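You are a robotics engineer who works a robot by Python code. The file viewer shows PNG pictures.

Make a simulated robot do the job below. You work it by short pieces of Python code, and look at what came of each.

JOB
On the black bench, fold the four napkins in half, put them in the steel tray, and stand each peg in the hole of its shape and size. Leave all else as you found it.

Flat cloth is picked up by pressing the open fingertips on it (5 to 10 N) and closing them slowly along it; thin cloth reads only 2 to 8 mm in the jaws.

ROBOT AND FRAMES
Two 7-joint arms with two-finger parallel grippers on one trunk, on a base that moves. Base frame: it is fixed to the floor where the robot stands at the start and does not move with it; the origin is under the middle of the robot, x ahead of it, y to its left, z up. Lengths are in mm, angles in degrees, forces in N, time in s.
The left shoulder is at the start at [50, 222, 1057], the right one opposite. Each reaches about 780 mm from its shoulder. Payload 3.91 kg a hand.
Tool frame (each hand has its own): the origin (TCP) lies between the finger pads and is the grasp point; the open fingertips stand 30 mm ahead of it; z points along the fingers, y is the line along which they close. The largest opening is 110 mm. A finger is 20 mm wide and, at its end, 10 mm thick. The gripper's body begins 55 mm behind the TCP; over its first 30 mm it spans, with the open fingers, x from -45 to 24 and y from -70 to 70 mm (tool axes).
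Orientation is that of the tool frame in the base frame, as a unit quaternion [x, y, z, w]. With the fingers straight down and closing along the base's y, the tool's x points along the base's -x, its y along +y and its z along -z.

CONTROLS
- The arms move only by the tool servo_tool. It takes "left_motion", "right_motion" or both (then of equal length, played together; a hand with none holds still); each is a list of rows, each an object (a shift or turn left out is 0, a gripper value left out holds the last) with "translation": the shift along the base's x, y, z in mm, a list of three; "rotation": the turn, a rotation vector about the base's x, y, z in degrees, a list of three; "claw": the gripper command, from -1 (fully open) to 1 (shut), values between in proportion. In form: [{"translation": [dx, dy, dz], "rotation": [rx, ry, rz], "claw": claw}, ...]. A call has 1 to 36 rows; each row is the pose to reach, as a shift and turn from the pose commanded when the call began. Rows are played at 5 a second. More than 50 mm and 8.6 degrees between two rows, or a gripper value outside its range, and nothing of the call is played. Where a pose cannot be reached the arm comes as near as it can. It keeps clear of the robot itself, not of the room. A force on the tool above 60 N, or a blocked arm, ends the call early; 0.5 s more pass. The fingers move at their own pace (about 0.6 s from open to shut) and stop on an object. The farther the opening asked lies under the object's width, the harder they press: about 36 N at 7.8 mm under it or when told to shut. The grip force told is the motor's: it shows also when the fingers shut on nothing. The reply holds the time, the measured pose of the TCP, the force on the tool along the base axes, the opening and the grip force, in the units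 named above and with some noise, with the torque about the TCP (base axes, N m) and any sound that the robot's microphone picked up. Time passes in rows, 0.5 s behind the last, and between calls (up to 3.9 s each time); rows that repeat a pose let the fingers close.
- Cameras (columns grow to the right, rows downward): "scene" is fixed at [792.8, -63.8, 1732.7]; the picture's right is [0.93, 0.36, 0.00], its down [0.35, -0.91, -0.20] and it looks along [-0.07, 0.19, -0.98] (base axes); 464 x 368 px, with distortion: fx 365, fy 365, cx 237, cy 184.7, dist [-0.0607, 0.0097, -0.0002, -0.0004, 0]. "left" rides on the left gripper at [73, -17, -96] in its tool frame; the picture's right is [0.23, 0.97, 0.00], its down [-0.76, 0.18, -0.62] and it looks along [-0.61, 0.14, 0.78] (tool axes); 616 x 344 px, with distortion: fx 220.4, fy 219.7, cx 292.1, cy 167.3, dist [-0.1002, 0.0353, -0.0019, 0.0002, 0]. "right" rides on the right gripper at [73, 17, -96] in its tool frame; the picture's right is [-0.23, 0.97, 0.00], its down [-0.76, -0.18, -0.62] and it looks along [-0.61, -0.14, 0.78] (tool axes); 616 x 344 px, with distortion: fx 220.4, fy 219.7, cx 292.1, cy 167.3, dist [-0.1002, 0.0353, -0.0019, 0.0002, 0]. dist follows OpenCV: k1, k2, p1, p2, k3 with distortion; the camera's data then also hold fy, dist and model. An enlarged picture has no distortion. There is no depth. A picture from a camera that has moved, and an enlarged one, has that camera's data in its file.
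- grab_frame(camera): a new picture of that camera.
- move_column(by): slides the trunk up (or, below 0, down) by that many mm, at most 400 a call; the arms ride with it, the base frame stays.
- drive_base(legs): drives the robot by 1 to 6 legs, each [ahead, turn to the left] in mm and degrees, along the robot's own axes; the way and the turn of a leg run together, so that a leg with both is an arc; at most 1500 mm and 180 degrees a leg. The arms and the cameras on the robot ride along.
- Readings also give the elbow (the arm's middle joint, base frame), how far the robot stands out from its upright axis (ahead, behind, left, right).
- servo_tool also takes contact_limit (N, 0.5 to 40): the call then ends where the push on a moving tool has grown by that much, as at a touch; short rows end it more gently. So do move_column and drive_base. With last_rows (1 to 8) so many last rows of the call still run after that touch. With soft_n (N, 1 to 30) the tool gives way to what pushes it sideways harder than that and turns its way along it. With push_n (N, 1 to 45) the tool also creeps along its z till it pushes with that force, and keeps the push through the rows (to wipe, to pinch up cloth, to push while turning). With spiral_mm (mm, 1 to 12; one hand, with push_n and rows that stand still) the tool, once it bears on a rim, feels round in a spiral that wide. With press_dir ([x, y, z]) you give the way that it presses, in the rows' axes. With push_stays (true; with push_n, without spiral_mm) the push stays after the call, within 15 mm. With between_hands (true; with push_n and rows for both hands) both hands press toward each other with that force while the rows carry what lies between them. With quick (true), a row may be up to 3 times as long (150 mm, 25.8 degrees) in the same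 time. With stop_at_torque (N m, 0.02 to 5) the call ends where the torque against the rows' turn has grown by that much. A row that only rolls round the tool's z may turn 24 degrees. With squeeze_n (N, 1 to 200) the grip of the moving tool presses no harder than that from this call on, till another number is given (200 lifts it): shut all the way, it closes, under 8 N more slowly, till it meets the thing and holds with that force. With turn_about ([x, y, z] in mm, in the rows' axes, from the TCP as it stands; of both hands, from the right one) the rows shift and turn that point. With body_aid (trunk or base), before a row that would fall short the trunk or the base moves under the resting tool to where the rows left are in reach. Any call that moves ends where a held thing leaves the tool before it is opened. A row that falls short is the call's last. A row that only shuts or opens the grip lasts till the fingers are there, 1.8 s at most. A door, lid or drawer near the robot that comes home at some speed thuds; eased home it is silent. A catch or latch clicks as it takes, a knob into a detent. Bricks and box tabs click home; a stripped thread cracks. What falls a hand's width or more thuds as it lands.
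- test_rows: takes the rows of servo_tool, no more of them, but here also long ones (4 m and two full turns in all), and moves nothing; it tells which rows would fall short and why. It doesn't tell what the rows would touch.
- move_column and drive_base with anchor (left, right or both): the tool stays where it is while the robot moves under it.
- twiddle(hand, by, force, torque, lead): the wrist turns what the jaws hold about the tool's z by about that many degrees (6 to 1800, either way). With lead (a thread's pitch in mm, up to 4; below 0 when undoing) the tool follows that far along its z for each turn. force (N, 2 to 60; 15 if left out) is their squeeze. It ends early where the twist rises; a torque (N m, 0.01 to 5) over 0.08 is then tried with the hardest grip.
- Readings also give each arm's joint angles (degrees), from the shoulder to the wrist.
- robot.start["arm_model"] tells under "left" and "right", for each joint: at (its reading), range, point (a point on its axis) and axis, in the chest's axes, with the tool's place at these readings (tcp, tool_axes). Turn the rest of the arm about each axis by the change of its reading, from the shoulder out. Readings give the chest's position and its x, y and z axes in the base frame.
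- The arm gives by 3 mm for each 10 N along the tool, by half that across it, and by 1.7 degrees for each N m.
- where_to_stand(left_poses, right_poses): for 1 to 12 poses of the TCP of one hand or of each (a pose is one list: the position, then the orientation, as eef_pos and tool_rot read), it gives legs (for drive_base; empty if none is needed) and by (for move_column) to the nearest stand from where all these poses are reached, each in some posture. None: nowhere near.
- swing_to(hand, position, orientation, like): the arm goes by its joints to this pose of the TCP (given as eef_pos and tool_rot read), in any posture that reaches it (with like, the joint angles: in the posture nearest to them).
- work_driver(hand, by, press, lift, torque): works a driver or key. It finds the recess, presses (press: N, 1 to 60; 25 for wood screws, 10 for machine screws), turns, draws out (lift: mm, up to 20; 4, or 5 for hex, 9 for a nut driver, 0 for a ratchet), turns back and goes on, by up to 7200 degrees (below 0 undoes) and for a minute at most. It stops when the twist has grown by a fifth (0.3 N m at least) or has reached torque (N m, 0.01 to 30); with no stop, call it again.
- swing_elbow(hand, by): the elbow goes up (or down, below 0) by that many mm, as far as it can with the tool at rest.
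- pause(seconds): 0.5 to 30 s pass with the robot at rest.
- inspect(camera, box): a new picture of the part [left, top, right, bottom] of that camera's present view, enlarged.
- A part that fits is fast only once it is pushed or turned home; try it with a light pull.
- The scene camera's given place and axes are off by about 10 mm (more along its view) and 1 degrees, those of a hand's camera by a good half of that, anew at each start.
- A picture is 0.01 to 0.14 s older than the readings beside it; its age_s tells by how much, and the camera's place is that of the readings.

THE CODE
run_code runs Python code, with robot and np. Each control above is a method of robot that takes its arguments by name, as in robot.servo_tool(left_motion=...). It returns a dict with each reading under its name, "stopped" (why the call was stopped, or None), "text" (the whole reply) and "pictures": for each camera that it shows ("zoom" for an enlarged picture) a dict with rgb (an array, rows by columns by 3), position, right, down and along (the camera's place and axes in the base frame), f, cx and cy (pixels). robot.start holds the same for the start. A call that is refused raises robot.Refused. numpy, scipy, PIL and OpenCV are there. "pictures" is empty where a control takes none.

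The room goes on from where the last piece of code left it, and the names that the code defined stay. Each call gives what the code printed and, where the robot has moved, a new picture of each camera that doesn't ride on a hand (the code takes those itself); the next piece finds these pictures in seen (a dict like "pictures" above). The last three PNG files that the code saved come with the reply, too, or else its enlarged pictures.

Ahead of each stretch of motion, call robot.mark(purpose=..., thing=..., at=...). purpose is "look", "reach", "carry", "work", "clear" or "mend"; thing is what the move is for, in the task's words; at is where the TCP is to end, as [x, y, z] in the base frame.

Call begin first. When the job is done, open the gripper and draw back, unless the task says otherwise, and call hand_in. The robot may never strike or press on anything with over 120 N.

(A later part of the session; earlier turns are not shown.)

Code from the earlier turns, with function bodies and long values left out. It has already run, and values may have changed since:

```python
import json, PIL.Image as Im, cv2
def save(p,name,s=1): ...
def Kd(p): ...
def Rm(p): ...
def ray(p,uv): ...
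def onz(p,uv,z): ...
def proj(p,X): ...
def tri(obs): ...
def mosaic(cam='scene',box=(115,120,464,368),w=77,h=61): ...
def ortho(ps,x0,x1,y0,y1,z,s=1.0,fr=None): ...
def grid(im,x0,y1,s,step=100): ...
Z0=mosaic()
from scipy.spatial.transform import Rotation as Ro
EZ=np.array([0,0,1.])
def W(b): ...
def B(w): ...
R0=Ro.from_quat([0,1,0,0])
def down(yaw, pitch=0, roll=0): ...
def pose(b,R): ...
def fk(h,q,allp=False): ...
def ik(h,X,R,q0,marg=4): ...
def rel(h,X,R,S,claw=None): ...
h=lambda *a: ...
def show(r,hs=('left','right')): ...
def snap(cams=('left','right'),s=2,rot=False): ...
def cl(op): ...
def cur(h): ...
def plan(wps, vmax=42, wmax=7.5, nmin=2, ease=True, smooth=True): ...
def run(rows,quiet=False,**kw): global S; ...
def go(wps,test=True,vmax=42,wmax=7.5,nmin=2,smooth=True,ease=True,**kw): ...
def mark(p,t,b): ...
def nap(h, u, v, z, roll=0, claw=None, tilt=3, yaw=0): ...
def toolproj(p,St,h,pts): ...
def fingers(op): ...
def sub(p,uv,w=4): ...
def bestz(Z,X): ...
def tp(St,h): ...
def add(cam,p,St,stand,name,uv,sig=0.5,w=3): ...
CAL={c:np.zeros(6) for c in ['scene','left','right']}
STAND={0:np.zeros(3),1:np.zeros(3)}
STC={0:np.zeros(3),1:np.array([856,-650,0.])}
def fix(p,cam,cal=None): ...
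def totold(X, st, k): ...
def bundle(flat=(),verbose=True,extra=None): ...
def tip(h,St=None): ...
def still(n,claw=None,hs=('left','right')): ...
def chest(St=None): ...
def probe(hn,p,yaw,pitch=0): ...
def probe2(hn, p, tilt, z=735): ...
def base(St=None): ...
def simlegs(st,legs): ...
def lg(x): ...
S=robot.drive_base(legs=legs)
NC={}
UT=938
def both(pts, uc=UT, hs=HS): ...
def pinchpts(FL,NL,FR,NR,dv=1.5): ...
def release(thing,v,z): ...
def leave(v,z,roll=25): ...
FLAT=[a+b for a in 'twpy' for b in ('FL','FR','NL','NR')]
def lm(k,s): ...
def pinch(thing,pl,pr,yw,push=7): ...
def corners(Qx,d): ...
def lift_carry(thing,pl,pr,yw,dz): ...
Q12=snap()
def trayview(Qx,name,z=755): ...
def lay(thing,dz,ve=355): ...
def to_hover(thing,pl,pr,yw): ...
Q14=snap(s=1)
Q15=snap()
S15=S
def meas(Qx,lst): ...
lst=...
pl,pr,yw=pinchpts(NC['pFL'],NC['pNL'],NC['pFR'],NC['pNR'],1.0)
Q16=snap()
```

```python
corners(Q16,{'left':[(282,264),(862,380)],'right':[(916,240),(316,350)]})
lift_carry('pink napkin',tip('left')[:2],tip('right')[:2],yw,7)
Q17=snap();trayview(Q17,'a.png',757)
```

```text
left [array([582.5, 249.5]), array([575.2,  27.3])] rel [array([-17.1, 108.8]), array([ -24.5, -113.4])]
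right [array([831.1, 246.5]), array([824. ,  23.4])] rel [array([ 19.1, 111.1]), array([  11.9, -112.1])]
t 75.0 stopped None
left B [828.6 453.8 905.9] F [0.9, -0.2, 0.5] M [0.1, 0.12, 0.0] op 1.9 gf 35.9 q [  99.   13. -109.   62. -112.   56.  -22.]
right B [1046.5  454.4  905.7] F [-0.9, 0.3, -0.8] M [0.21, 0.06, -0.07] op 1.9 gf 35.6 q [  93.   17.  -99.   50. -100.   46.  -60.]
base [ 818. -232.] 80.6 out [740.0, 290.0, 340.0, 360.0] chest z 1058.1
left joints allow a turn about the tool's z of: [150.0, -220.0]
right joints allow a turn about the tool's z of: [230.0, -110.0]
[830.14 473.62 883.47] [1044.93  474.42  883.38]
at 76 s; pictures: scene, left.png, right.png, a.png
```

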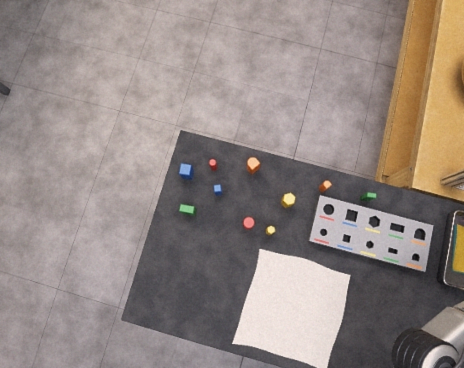

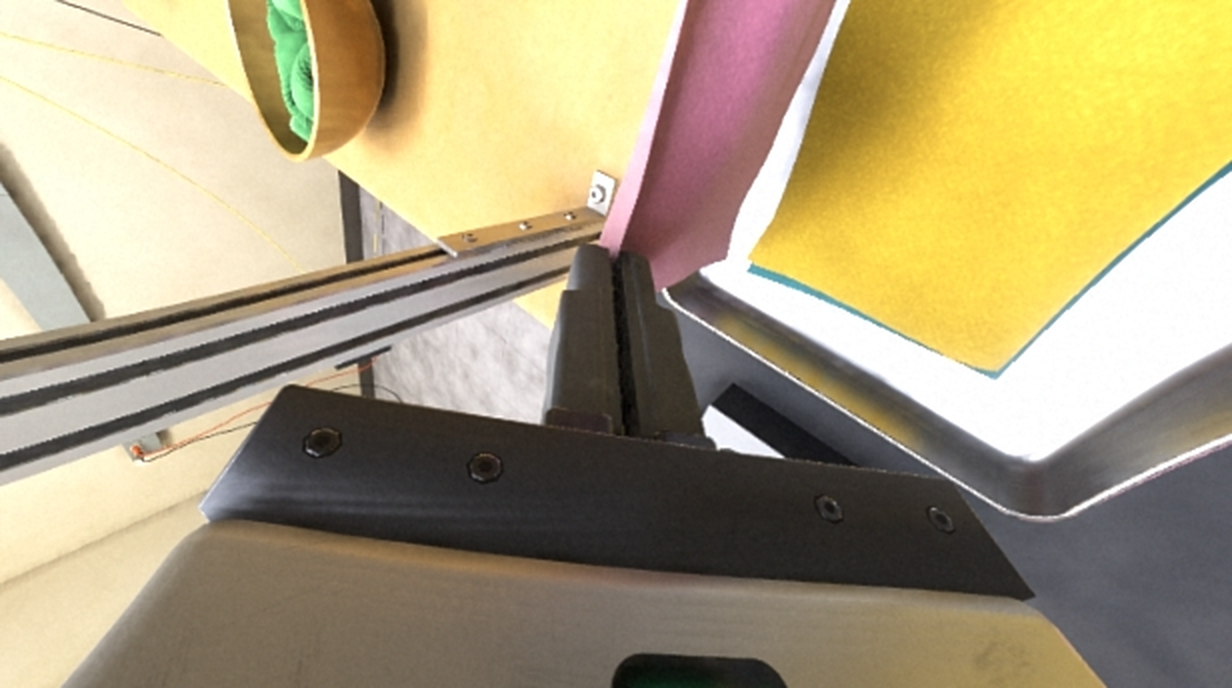

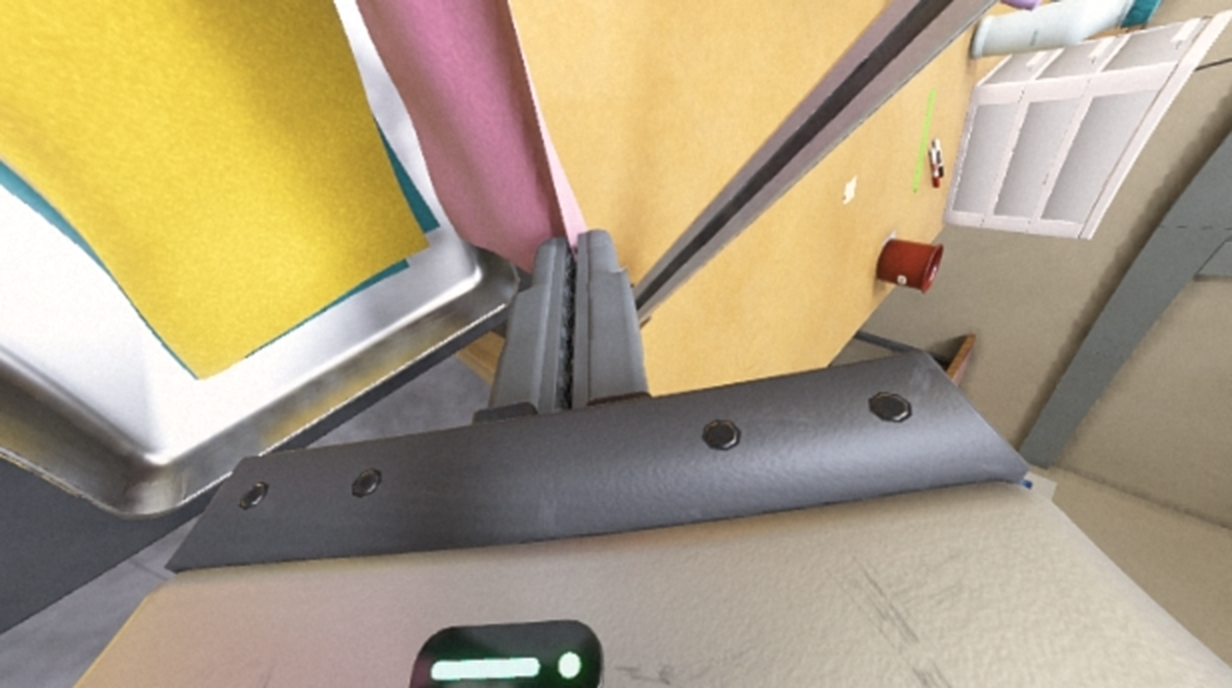

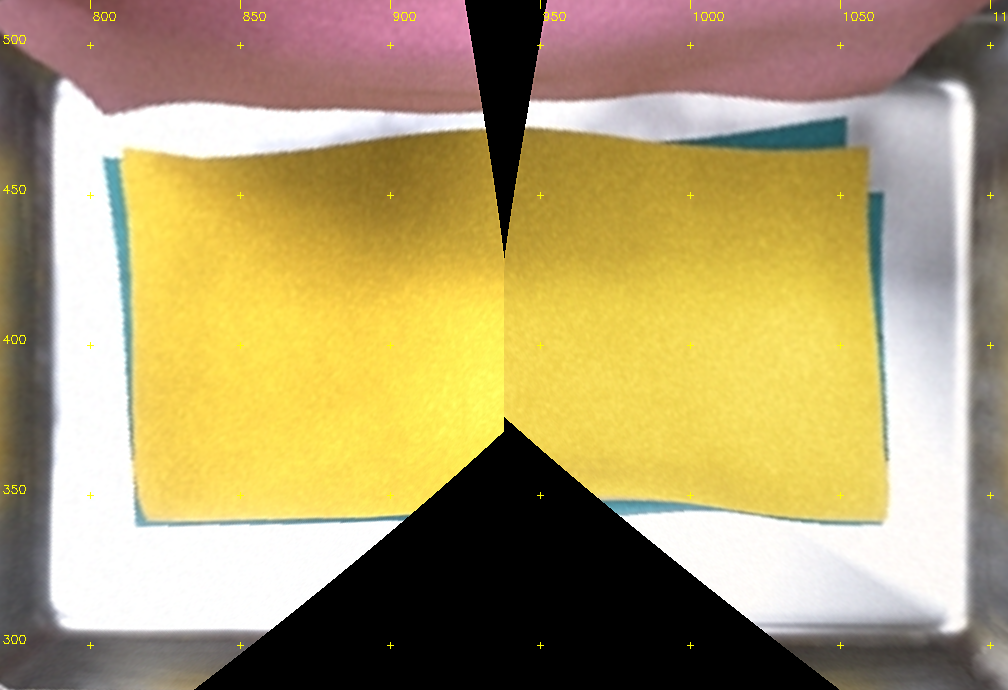

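```python
lay('pink napkin',6)
Q18=snap()
```

```text
t 78.9 stopped None
left B [829.7 342.4 800.4] F [0.8, 0.3, 0.8] M [0.06, 0.14, 0.07] op 1.9 gf 35.7 q [  94.   18. -112.   81. -109.   60.  -10.]
right B [1047.2  342.2  800. ] F [-0.2, 1.8, -0.6] M [-0.29, 0.17, -0.01] op 1.9 gf 35.7 q [  90.   28. -107.   75. -101.   52.  -47.]
base [ 818. -232.] 80.6 out [640.0, 290.0, 370.0, 420.0] chest z 1058.1
left joints allow a turn about the tool's z of: [160.0, -190.0]
right joints allow a turn about the tool's z of: [220.0, -120.0]
[831.19 355.1  773.26] [1045.53  354.88  772.86]
at 79 s; pictures: scene, left.png, right.png
```

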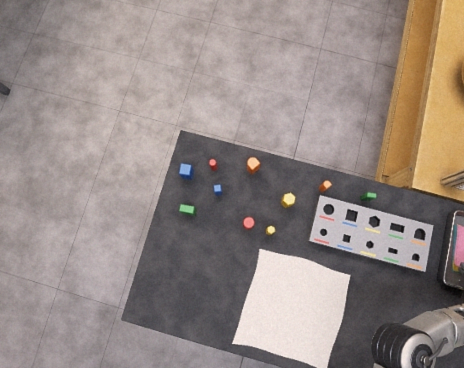

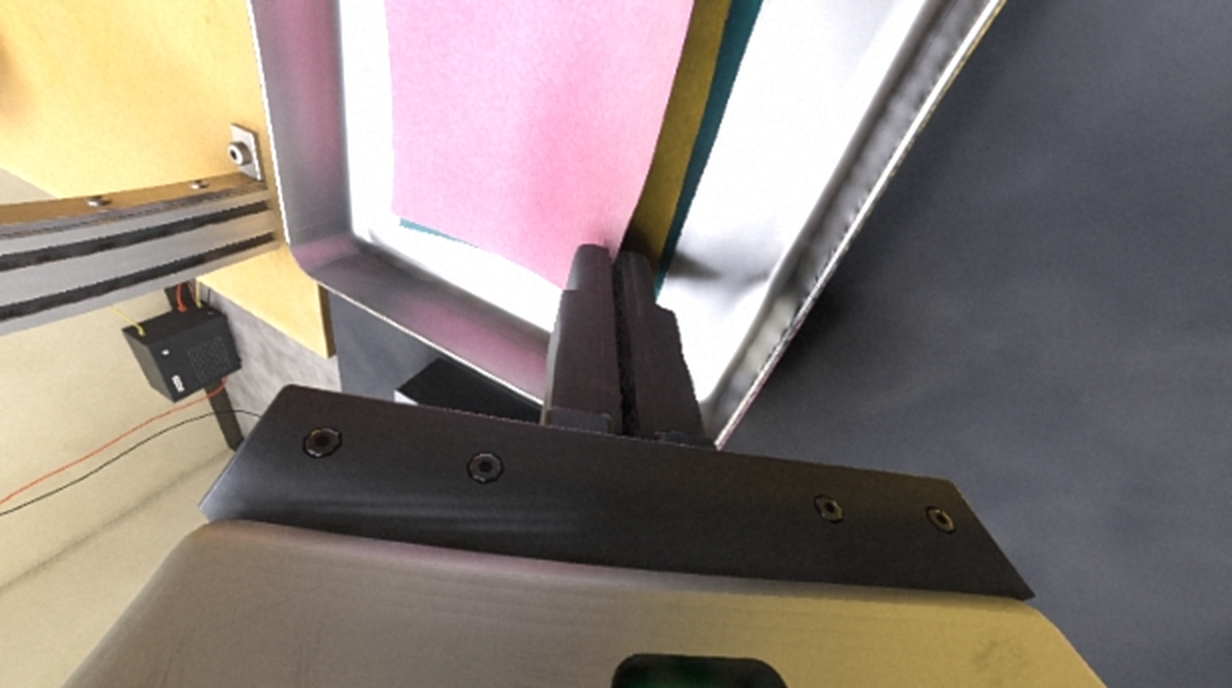

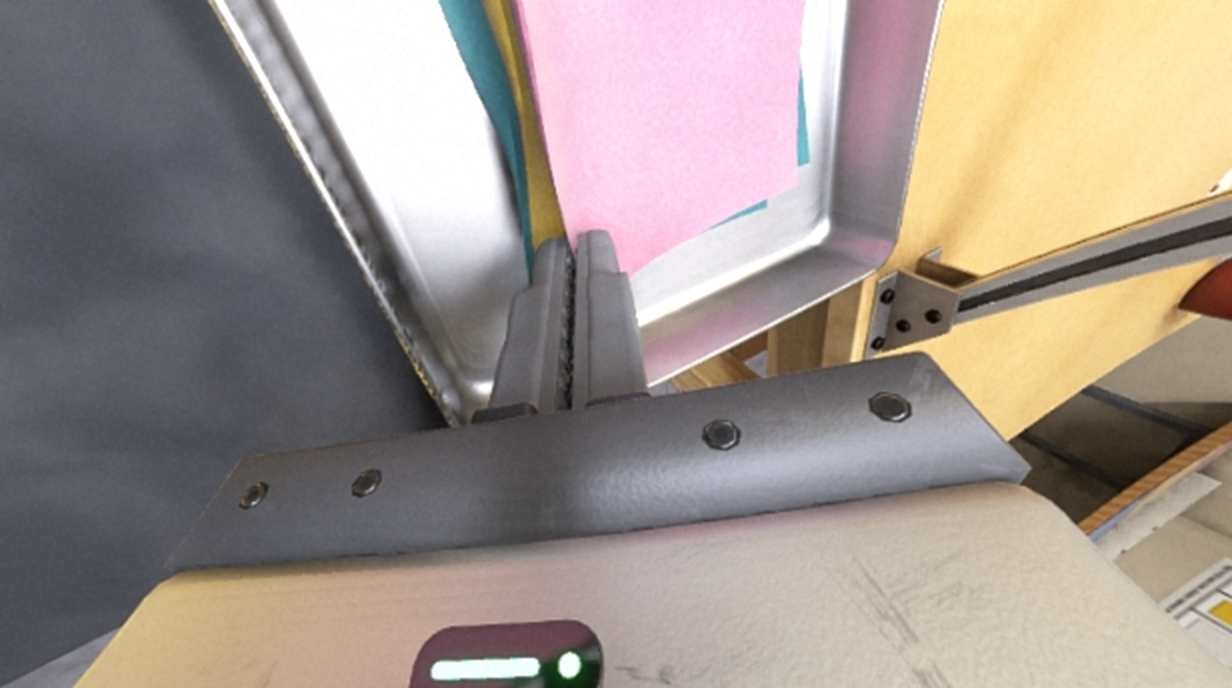

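```python
release('pink napkin',355,773)
go(leave(355,773),vmax=18,quiet=True)
Q19=snap(s=1)
pl,pr,yw=pinchpts((301,264.5),(292.5,13.5),NC['wFR'],NC['wNR'],1.0)
TURN=26
def pre(p):
    b=np.array(base()[:2]);a=np.radians(-TURN);return b+np.array([[np.cos(a),-np.sin(a)],[np.sin(a),np.cos(a)]])@(p-b)
mark('reach','white napkin',(*(pl+pr)/2,850))
go({'left':[nap('left',*pre(pl),822,0,cl(38),yaw=yw-TURN)],'right':[nap('right',*pre(pr),822,0,cl(38),yaw=yw-TURN)]},vmax=38)
S=robot.drive_base(legs=[[0,TURN]]);show(S);print(tip('left'),tip('right'))
Q20=snap();S20=S
Im.fromarray(np.hstack([Q19['left']['rgb'],Q19['right']['rgb']]).astype(np.uint8)).save('a.png')
```

```text
t 83.6 stopped None
left B [530.6 321.6 851.4] F [0.4, -1.8, -0.2] M [0.28, 0.08, 0.13] op 38.0 gf 0.1 q [ 101.   56. -111.   78.  -78.   80.  -88.]
right B [725.3 223.5 851.2] F [1.4, 0.9, -0.1] M [-0.21, 0.34, 0.1] op 38.0 gf 0.1 q [ 93. -17. -99.  56. -82.  81.   0.]
base [ 818. -232.] 80.6 out [560.0, 290.0, 520.0, 290.0] chest z 1058.1
left joints allow a turn about the tool's z of: [80.0, -260.0]
right joints allow a turn about the tool's z of: [170.0, -170.0]
t 85.5 stopped None
left B [317.7 143.6 851. ] F [-1.6, -0.2, -0.6] M [0.19, -0.19, 0.02] op 38.0 gf 0.1 q [ 101.   56. -111.   78.  -78.   80.  -88.]
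right B [535.8 139.9 852.1] F [-0.2, 1.9, 0.4] M [-0.48, 0.06, -0.01] op 38.0 gf 0.0 q [ 93. -17. -99.  57. -82.  81.   0.]
base [ 814. -230.] 106.4 out [560.0, 290.0, 520.0, 290.0] chest z 1058.1
[319.43 143.67 821.05] [534.25 139.89 822.14]
at 86 s; pictures: scene, left.png, right.png, a.png
```

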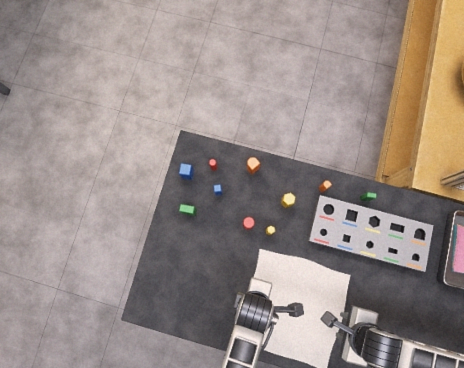

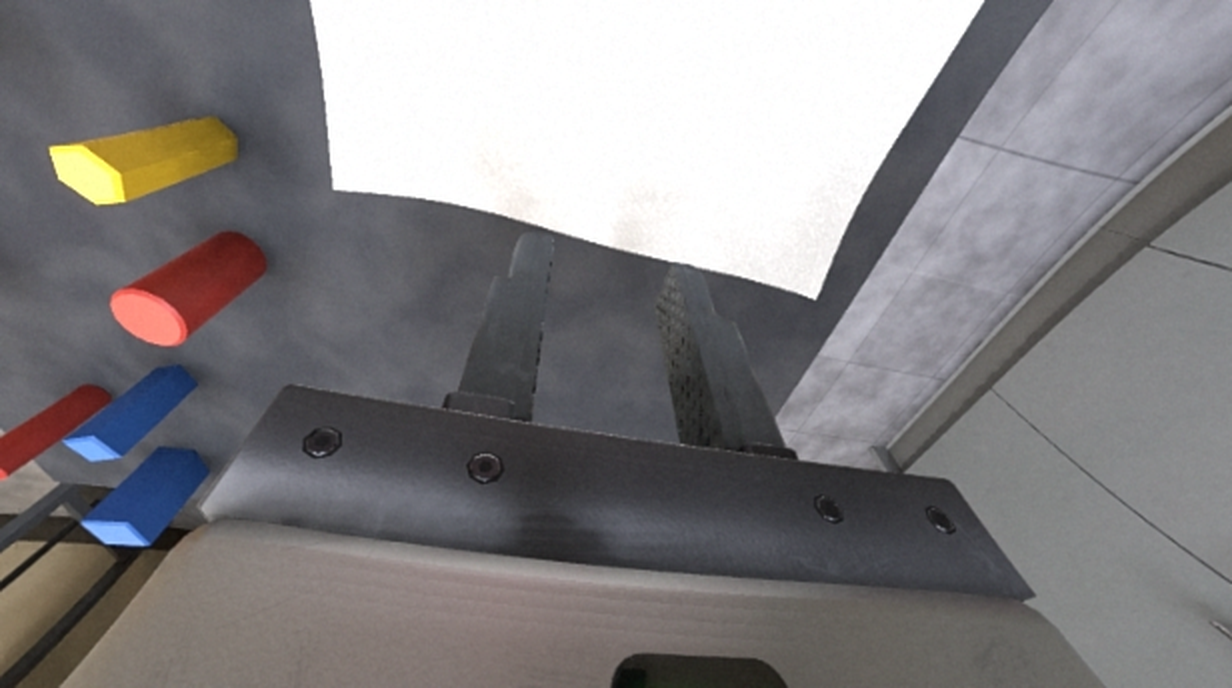

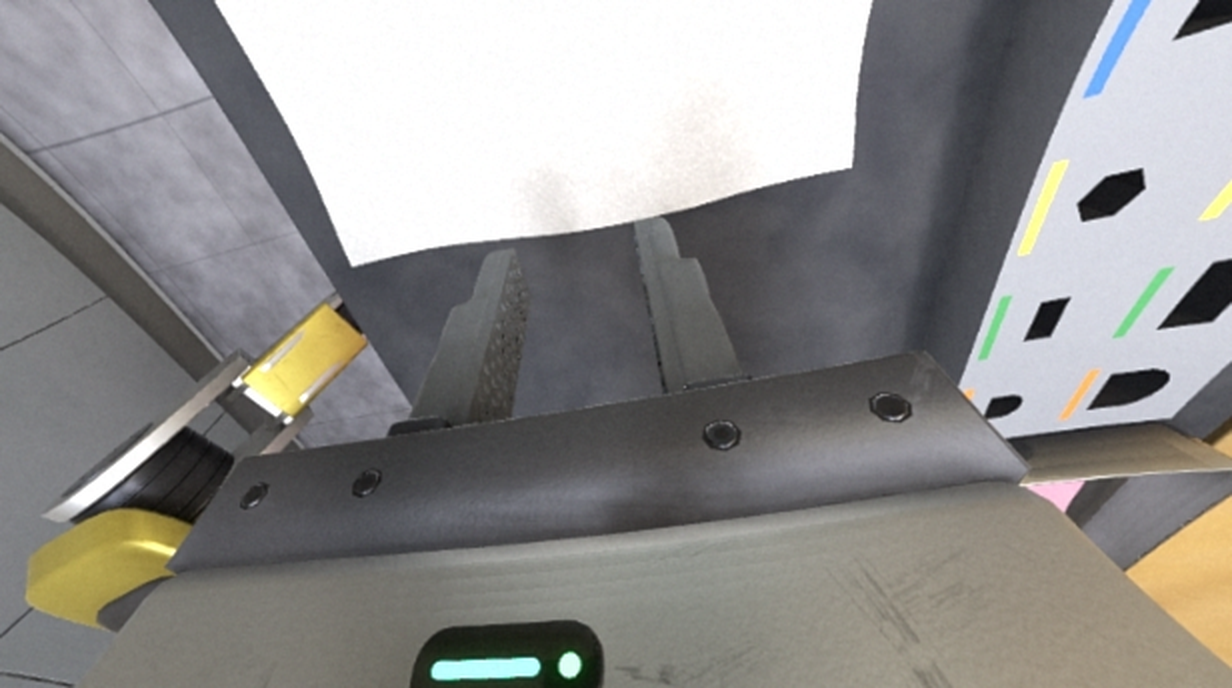

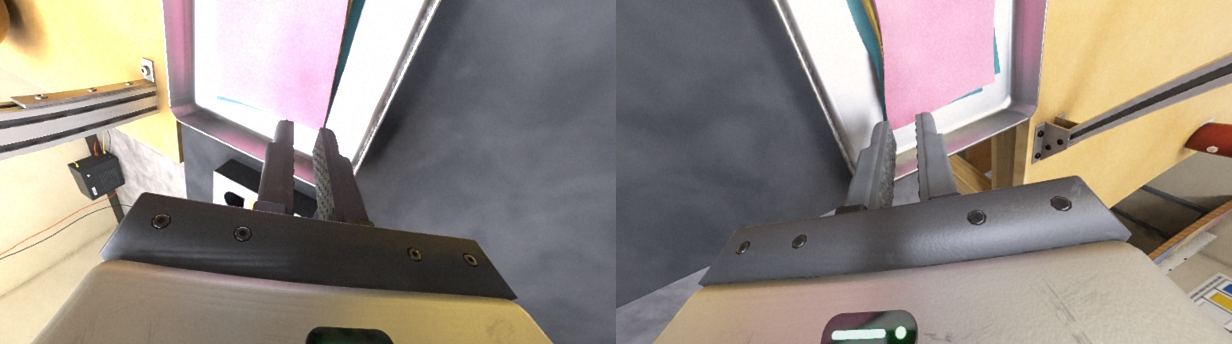

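```python
lst=[('wFL','left',(332,190)),('wNL','left',(817,300)),('wFR','right',(853,167)),('wNR','right',(352,267))]
meas(Q20,lst)
STAND[3]=STAND[2].copy();STC[3]=STC[2].copy()
for k,c,uv in lst: add(c,Q20[c],S20,3,k,h(*uv))
pl,pr,yw=pinchpts(NC['wFL'],NC['wNL'],NC['wFR'],NC['wNR'],1.0);print(pl,pr,yw)
pinch('white napkin',pl,pr,yw)
Q21=snap()
```

```text
wFL [302.18 267.22 751.  ]
wNL [293.81  17.77 751.  ]
wFR [551.17 262.72 751.  ]
wNR [542.12  11.06 751.  ]
[318.87 143.02] [532.81 138.2 ] -1.290318947809142
t 90.1 stopped None
left B [318.  143.5 781.4] F [0.0, -1.1, 5.4] M [0.05, -0.01, -0.1] op 1.9 gf 36.6 q [  92.   54. -111.   75.  -81.   71.  -88.]
right B [534.  137.5 781.7] F [0.4, 2.6, 6.9] M [-0.35, 0.1, 0.07] op 1.9 gf 35.8 q [  86.  -19. -104.   53.  -86.   74.   -0.]
base [ 814. -230.] 106.4 out [560.0, 290.0, 520.0, 290.0] chest z 1058.1
left joints allow a turn about the tool's z of: [80.0, -260.0]
right joints allow a turn about the tool's z of: [170.0, -170.0]
[319.36 143.56 751.43] [532.35 137.72 751.74]
at 90 s; pictures: scene, left.png, right.png
```

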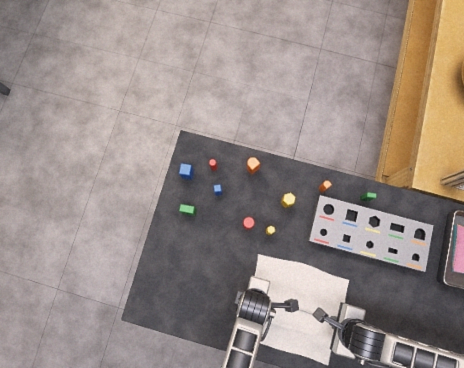

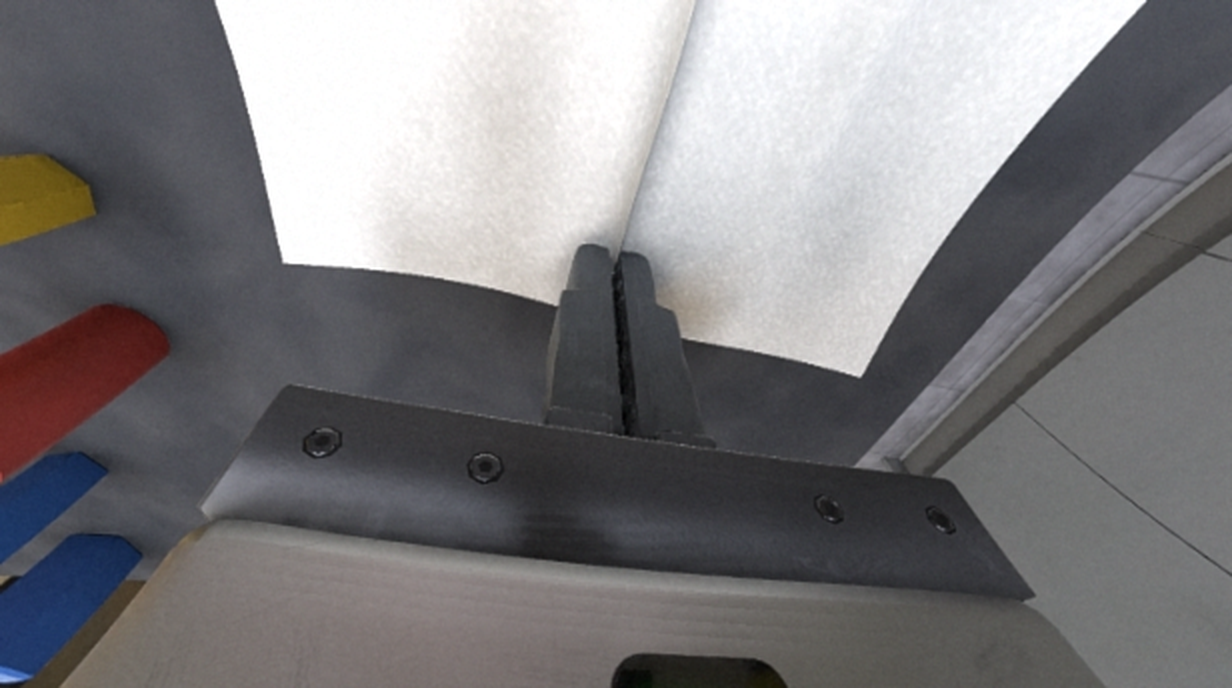

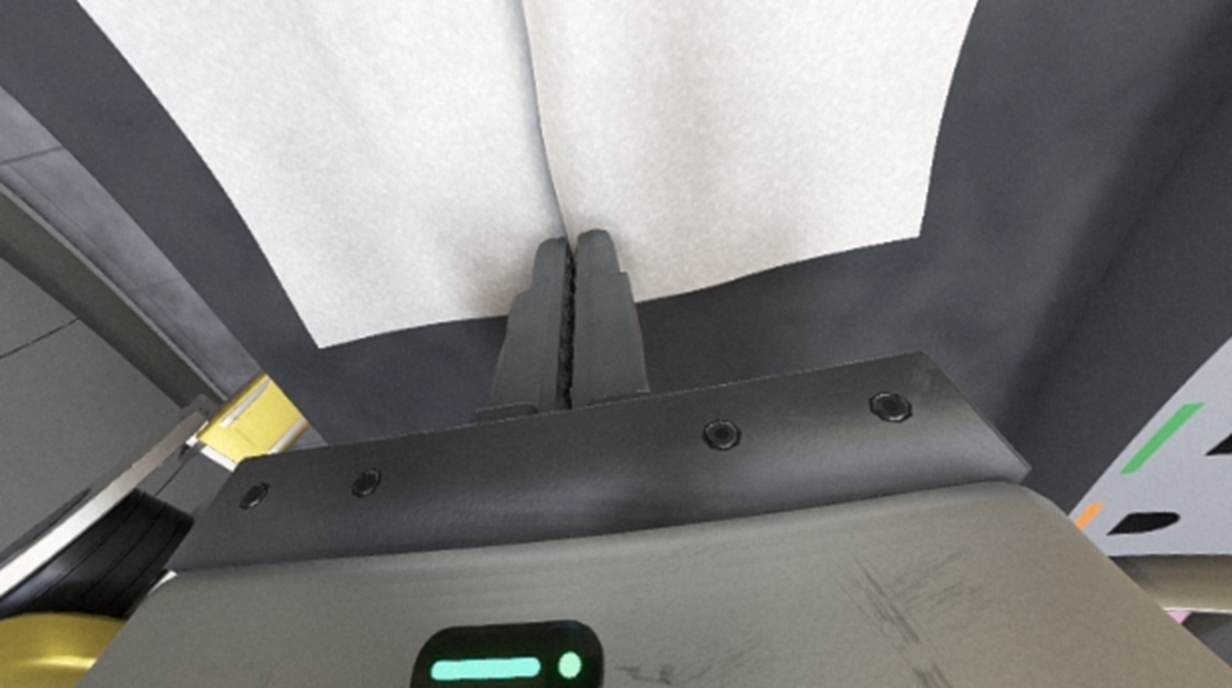

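```python
tl,tr=tip('left'),tip('right')
mark('work','white napkin',(426,140,955))
go({'left':[nap('left',*tl[:2],928,yaw=yw)],'right':[nap('right',*tr[:2],928,yaw=yw)]},vmax=24,quiet=True)
mark('carry','white napkin',(UT,454,912))
S=robot.drive_base(legs=[[0,-TURN]]);show(S)
go(both([(385,922,24),(474,887,42)]),vmax=28,wmax=5);print(tip('left'),tip('right'))
Q22=snap();trayview(Q22,'a.png',759)
```

```text
t 94.5 stopped None
left B [536.2 324.  953.8] F [-0.3, -1.3, -0.6] M [0.06, -0.08, 0.15] op 1.9 gf 36.0 q [ 111.   55. -106.   75.  -75.   94.  -88.]
right B [727.6 223.5 955.6] F [0.6, 1.1, -1.9] M [-0.08, 0.25, 0.06] op 1.9 gf 35.9 q [104. -18. -91.  53. -76.  91.  -1.]
base [ 817. -231.] 80.2 out [560.0, 290.0, 520.0, 290.0] chest z 1057.9
t 99.7 stopped None
left B [829.6 454.  909.3] F [0.2, -0.4, 1.4] M [-0.03, -0.15, -0.09] op 1.9 gf 36.6 q [ 101.   14. -114.   63. -110.   54.  -20.]
right B [1046.9  454.   909.6] F [0.8, 0.4, -0.2] M [-0.09, 0.26, -0.04] op 1.9 gf 36.3 q [  91.   16.  -94.   50. -104.   49.  -61.]
base [ 817. -231.] 80.0 out [750.0, 290.0, 350.0, 350.0] chest z 1057.8
left joints allow a turn about the tool's z of: [150.0, -200.0]
right joints allow a turn about the tool's z of: [240.0, -110.0]
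[831.08 474.01 887.03] [1045.28  473.97  887.27]
at 100 s; pictures: scene, left.png, right.png, a.png
```

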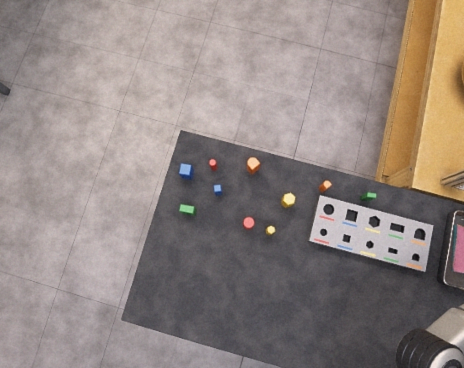

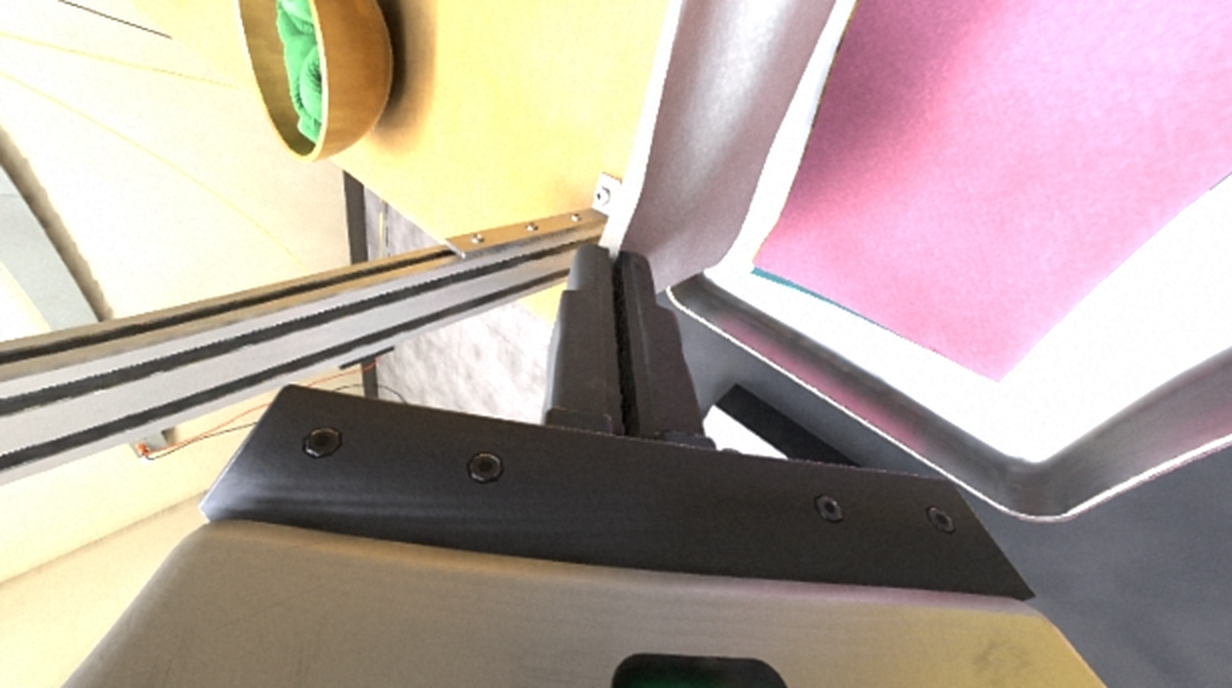

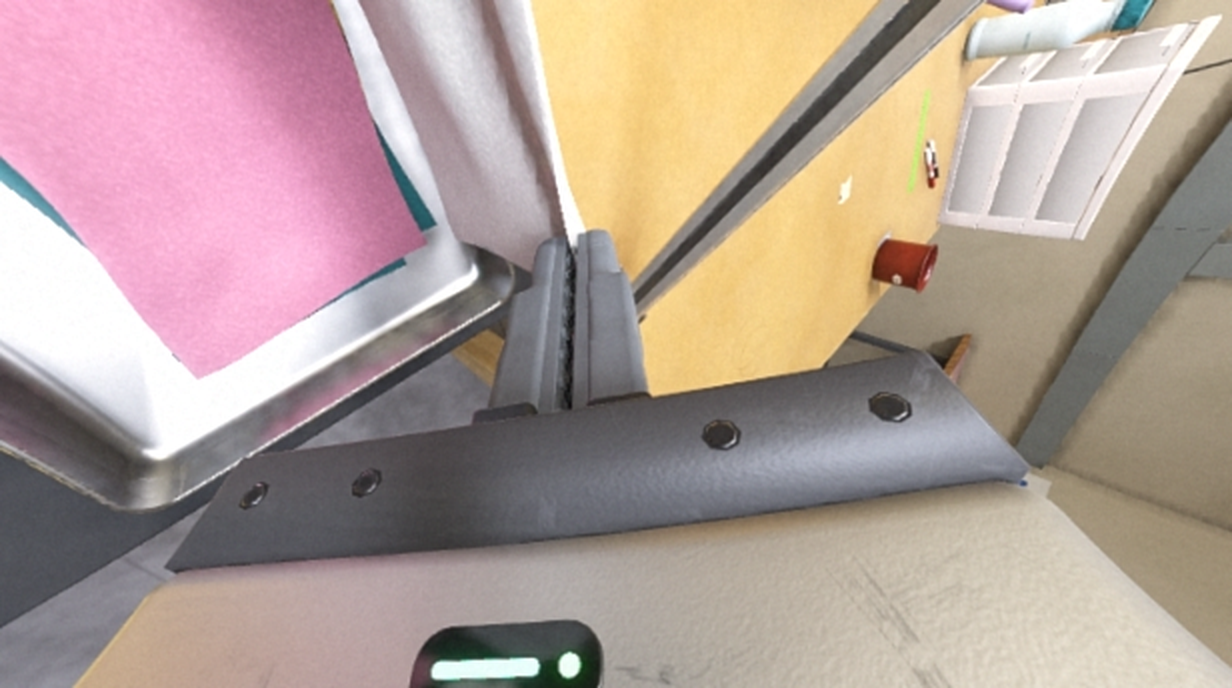

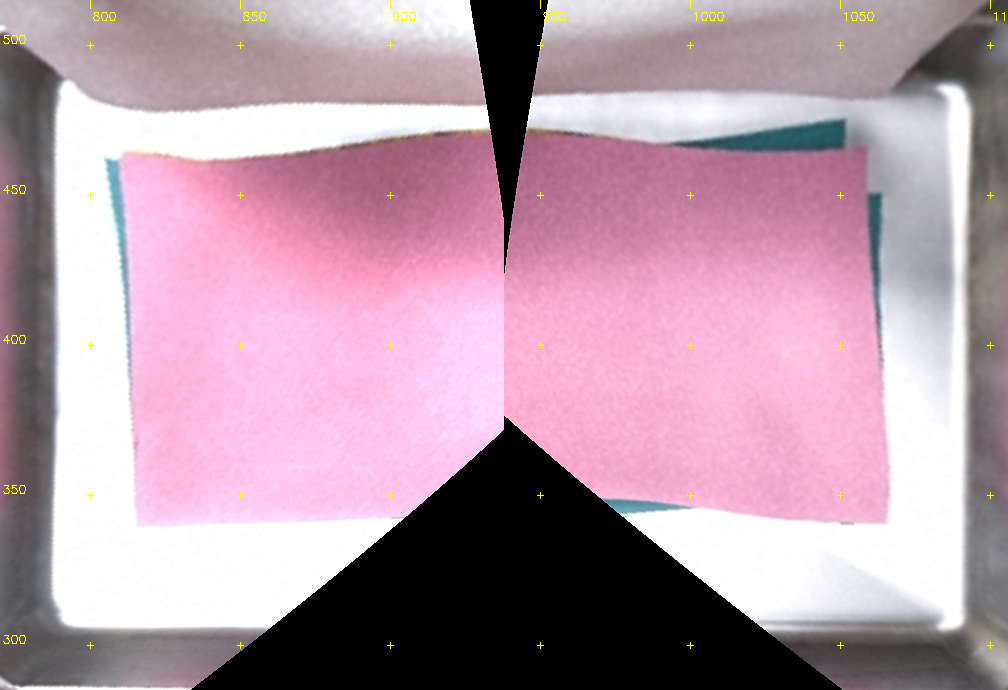

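```python
lay('white napkin',9)
Q23=snap()
z=robot.inspect(camera='scene',box=[400,205,464,295])['pictures']['zoom'];save(z,'b.png',2)
```

```text
t 103.7 stopped None
left B [829.  342.4 803.2] F [-0.5, 0.0, -0.3] M [0.02, -0.03, -0.09] op 1.9 gf 36.0 q [  97.   18. -116.   82. -106.   58.   -9.]
right B [1046.4  342.1  802.9] F [0.4, 1.0, -0.5] M [-0.05, 0.33, 0.06] op 1.9 gf 36.2 q [  87.   28. -101.   75. -104.   56.  -48.]
base [ 817. -231.] 80.2 out [640.0, 290.0, 370.0, 410.0] chest z 1058.1
left joints allow a turn about the tool's z of: [160.0, -190.0]
right joints allow a turn about the tool's z of: [230.0, -120.0]
[830.61 355.01 776.04] [1044.96  354.81  775.77]
at 104 s; pictures: scene, left.png, right.png, b.png
```

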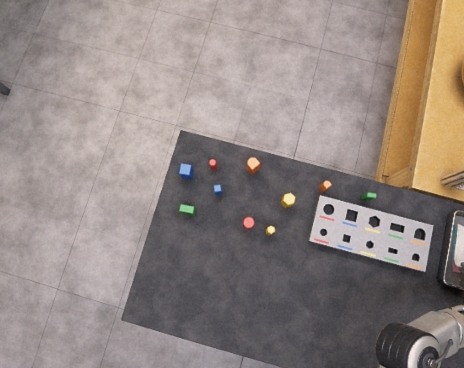

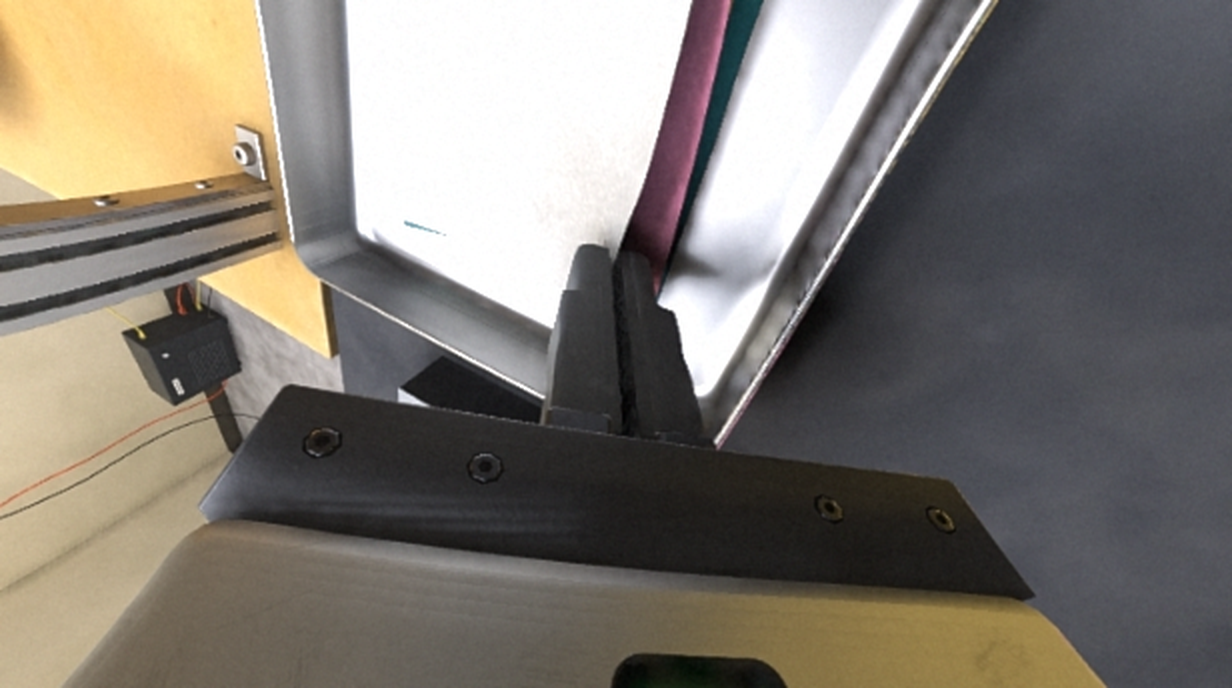

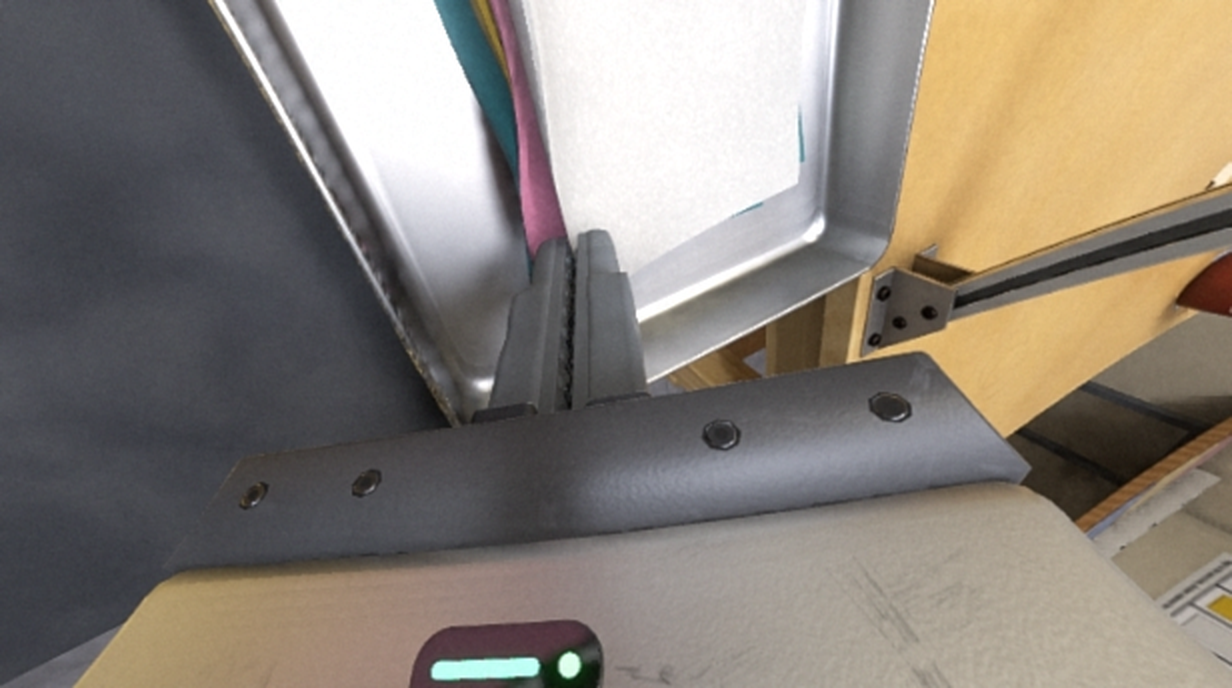

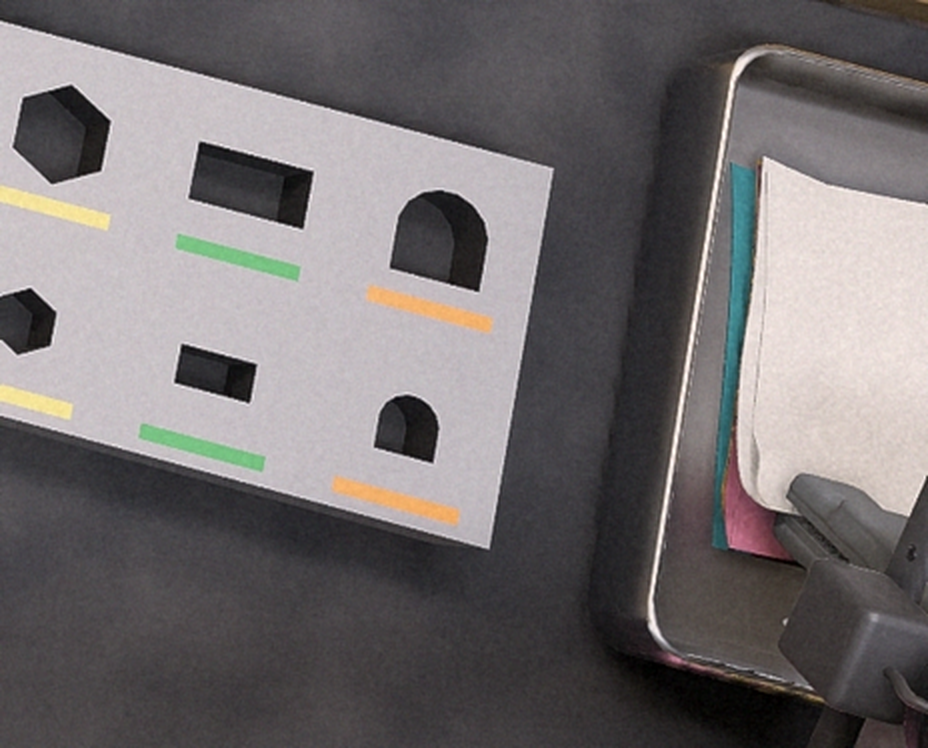

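```python
import re
C,RC=chest()
def probe3(ang,z,tilt=80,r0=330,r1=130):
    a=np.radians(ang);d=np.array([np.cos(a),np.sin(a),0])
    zt=-d*np.sin(np.radians(tilt))-EZ*np.cos(np.radians(tilt))
    out=[]
    for sgn in (1,-1):
        xt=np.cross(EZ,d)*sgn;yt=np.cross(zt,xt);R=RC*Ro.from_matrix(np.array([xt,yt,zt]).T)
        o=R.apply([0,0,30])
        rows=[rel('right',C+RC.apply([380,-380,900]),RC*Ro.from_euler('z',-90,degrees=True)*R0,S),rel('right',C+RC.apply(d*r0+EZ*z)-o,R,S),rel('right',C+RC.apply(d*r1+EZ*z)-o,R,S)]
        t=robot.test_rows(right_motion=rows)['text']
        m=re.search(r'\(row (\d): (.*?); short by ([\d.]+) mm and ([\d.]+)',t)
        out.append((m.group(1),m.group(2)[:32],r1+float(m.group(3)),m.group(4)) if m else t[:40])
    return out
for z in (740,715):
    for ang in (-110,-90,-75,-60,-45):
        print(z,ang,probe3(ang,z,60))
```

```text
740 -110 [('2', 'joint 2, 3 at its end (1 is at t', 154.0, '5.0'), ('2', 'joint 6, 7 at its end (1 is at t', 295.0, '28.0')]
740 -90 [('3', "the arm would meet the robot's b", 161.0, '0.0'), ('2', 'joint 6, 7 at its end (1 is at t', 234.0, '26.0')]
740 -75 [('3', "the arm would meet the robot's b", 169.0, '0.0'), ('2', 'joint 2, 7 at its end (1 is at t', 202.0, '26.0')]
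740 -60 [('3', "the arm would meet the robot's b", 189.0, '0.0'), ('2', 'joint 6, 7 at its end (1 is at t', 177.0, '23.0')]
740 -45 [('3', "the arm would meet the robot's b", 155.0, '0.0'), ('2', 'joint 6, 7 at its end (1 is at t', 168.0, '24.0')]
715 -110 [('3', "the arm would meet the robot's b", 174.0, '0.0'), ('2', 'joint 6, 7 at its end (1 is at t', 304.0, '29.0')]
715 -90 [('3', "the arm would meet the robot's b", 160.0, '0.0'), ('2', 'joint 6, 7 at its end (1 is at t', 243.0, '28.0')]
715 -75 [('3', "the arm would meet the robot's b", 169.0, '0.0'), ('2', 'joint 2, 7 at its end (1 is at t', 212.0, '28.0')]
715 -60 [('3', "the arm would meet the robot's b", 189.0, '0.0'), ('2', 'joint 6, 7 at its end (1 is at t', 186.0, '26.0')]
715 -45 [('3', "the arm would meet the robot's b", 155.0, '0.0'), ('2', 'joint 6, 7 at its end (1 is at t', 178.0, '27.0')]
at 104 s; pictures: scene
```

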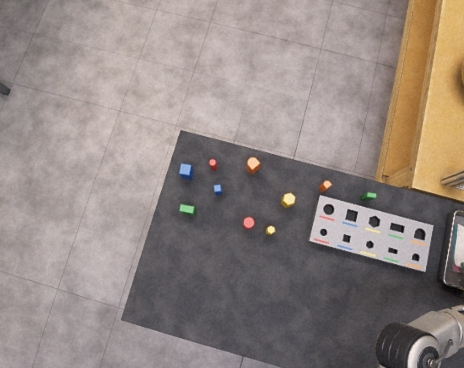

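```python
ZT,LM=bundle(flat=FLAT,extra=lambda cal,st,zt,L:[(zt-751)/0.5],verbose=False);print(CAL,STAND,ZT)
for k in ['bA','bB','bC','bD']: print(B(LM[k]))
ZF=[fix(p,'scene') for p in Z0]
Im.fromarray(grid(ortho(ZF,30,400,290,530,811,3.2,W),30,530,3.2,50)).save('a.png')
Im.fromarray(grid(ortho(ZF,390,780,310,520,780,3.2,W),390,520,3.2,50)).save('b.png')
PEGS={'orange big':(227,475,-36,703,418,-90),'orange small':(433,484,-37,703,354,-90),'green big':(94,316,5,640,418,0),'green small':(557,487,7,640,354,0),
'yellow big':(340,411,1,577,418,0),'yellow small':(314,322,-15,577,354,0),'blue big':(60,415,6,514,418,0),'blue small':(155,389,23,514,354,0),'red big':(255,324,0,451,418,0),'red small':(124,452,0,451,354,0)}
def virt(st,b,R):
    # pose b,R (bench) as seen from stand st, put onto the present stand
    u,v,a=base();d=Ro.from_euler('z',a-st[2],degrees=True)
    return W((u,v,0))+d.apply(W(b)-W((st[0],st[1],0))),d*R
STP=(388,-250,168)
C,RC=chest()
park=(C+RC.apply([230,-480,930]),RC*Ro.from_euler('z',-170,degrees=True)*R0)
for n,(u,v,a,hu,hv,ha) in PEGS.items():
    seq=[((u,v,870),a),((u,v,812),a),((u,v,895),a),((hu,hv,895),ha),((hu,hv,815),ha),((hu,hv,880),ha)]
    rows=[rel('right',C+RC.apply([450,-250,900]),RC*Ro.from_euler('z',-110,degrees=True)*R0,S),rel('right',*park,S)]+[rel('right',*virt(STP,b,down(y)),S) for b,y in seq]
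    print(n,robot.test_rows(right_motion=rows)['text'][:230])
```

```text
{'scene': array([ 2.27,  4.39, -5.75, -0.16, -0.22,  0.49]), 'left': array([-6.63, -2.4 , -2.89, -0.94, -0.66,  0.02]), 'right': array([ 1.51,  1.85, -0.98, -0.64, -0.27,  0.14])} {0: array([0., 0., 0.]), 1: array([ 0.86, -0.47,  0.1 ]), 2: array([1.37, 2.21, 0.13]), 3: array([0.76, 0.54, 0.05])} 750.1661129365542
[ 45.12 427.03 810.72]
[ 48.22 399.24 810.42]
[ 76.05 402.08 810.9 ]
[ 73.03 429.56 810.93]
orange big every row is in reach
orange small every row is in reach
green big every row is in reach
green small every row is in reach
yellow big every row is in reach
yellow small right hand would fall short: row 6, 7, 8 (row 6: joint 2, 6 at its end (1 is at the shoulder); short by 23.0 mm and 1.0 degrees; another posture of the arm reaches the last pose; with body_aid the robot looks for a place from whic
blue big every row is in reach
blue small every row is in reach
red big every row is in reach
red small every row is in reach
at 104 s; pictures: scene, a.png, b.png
```

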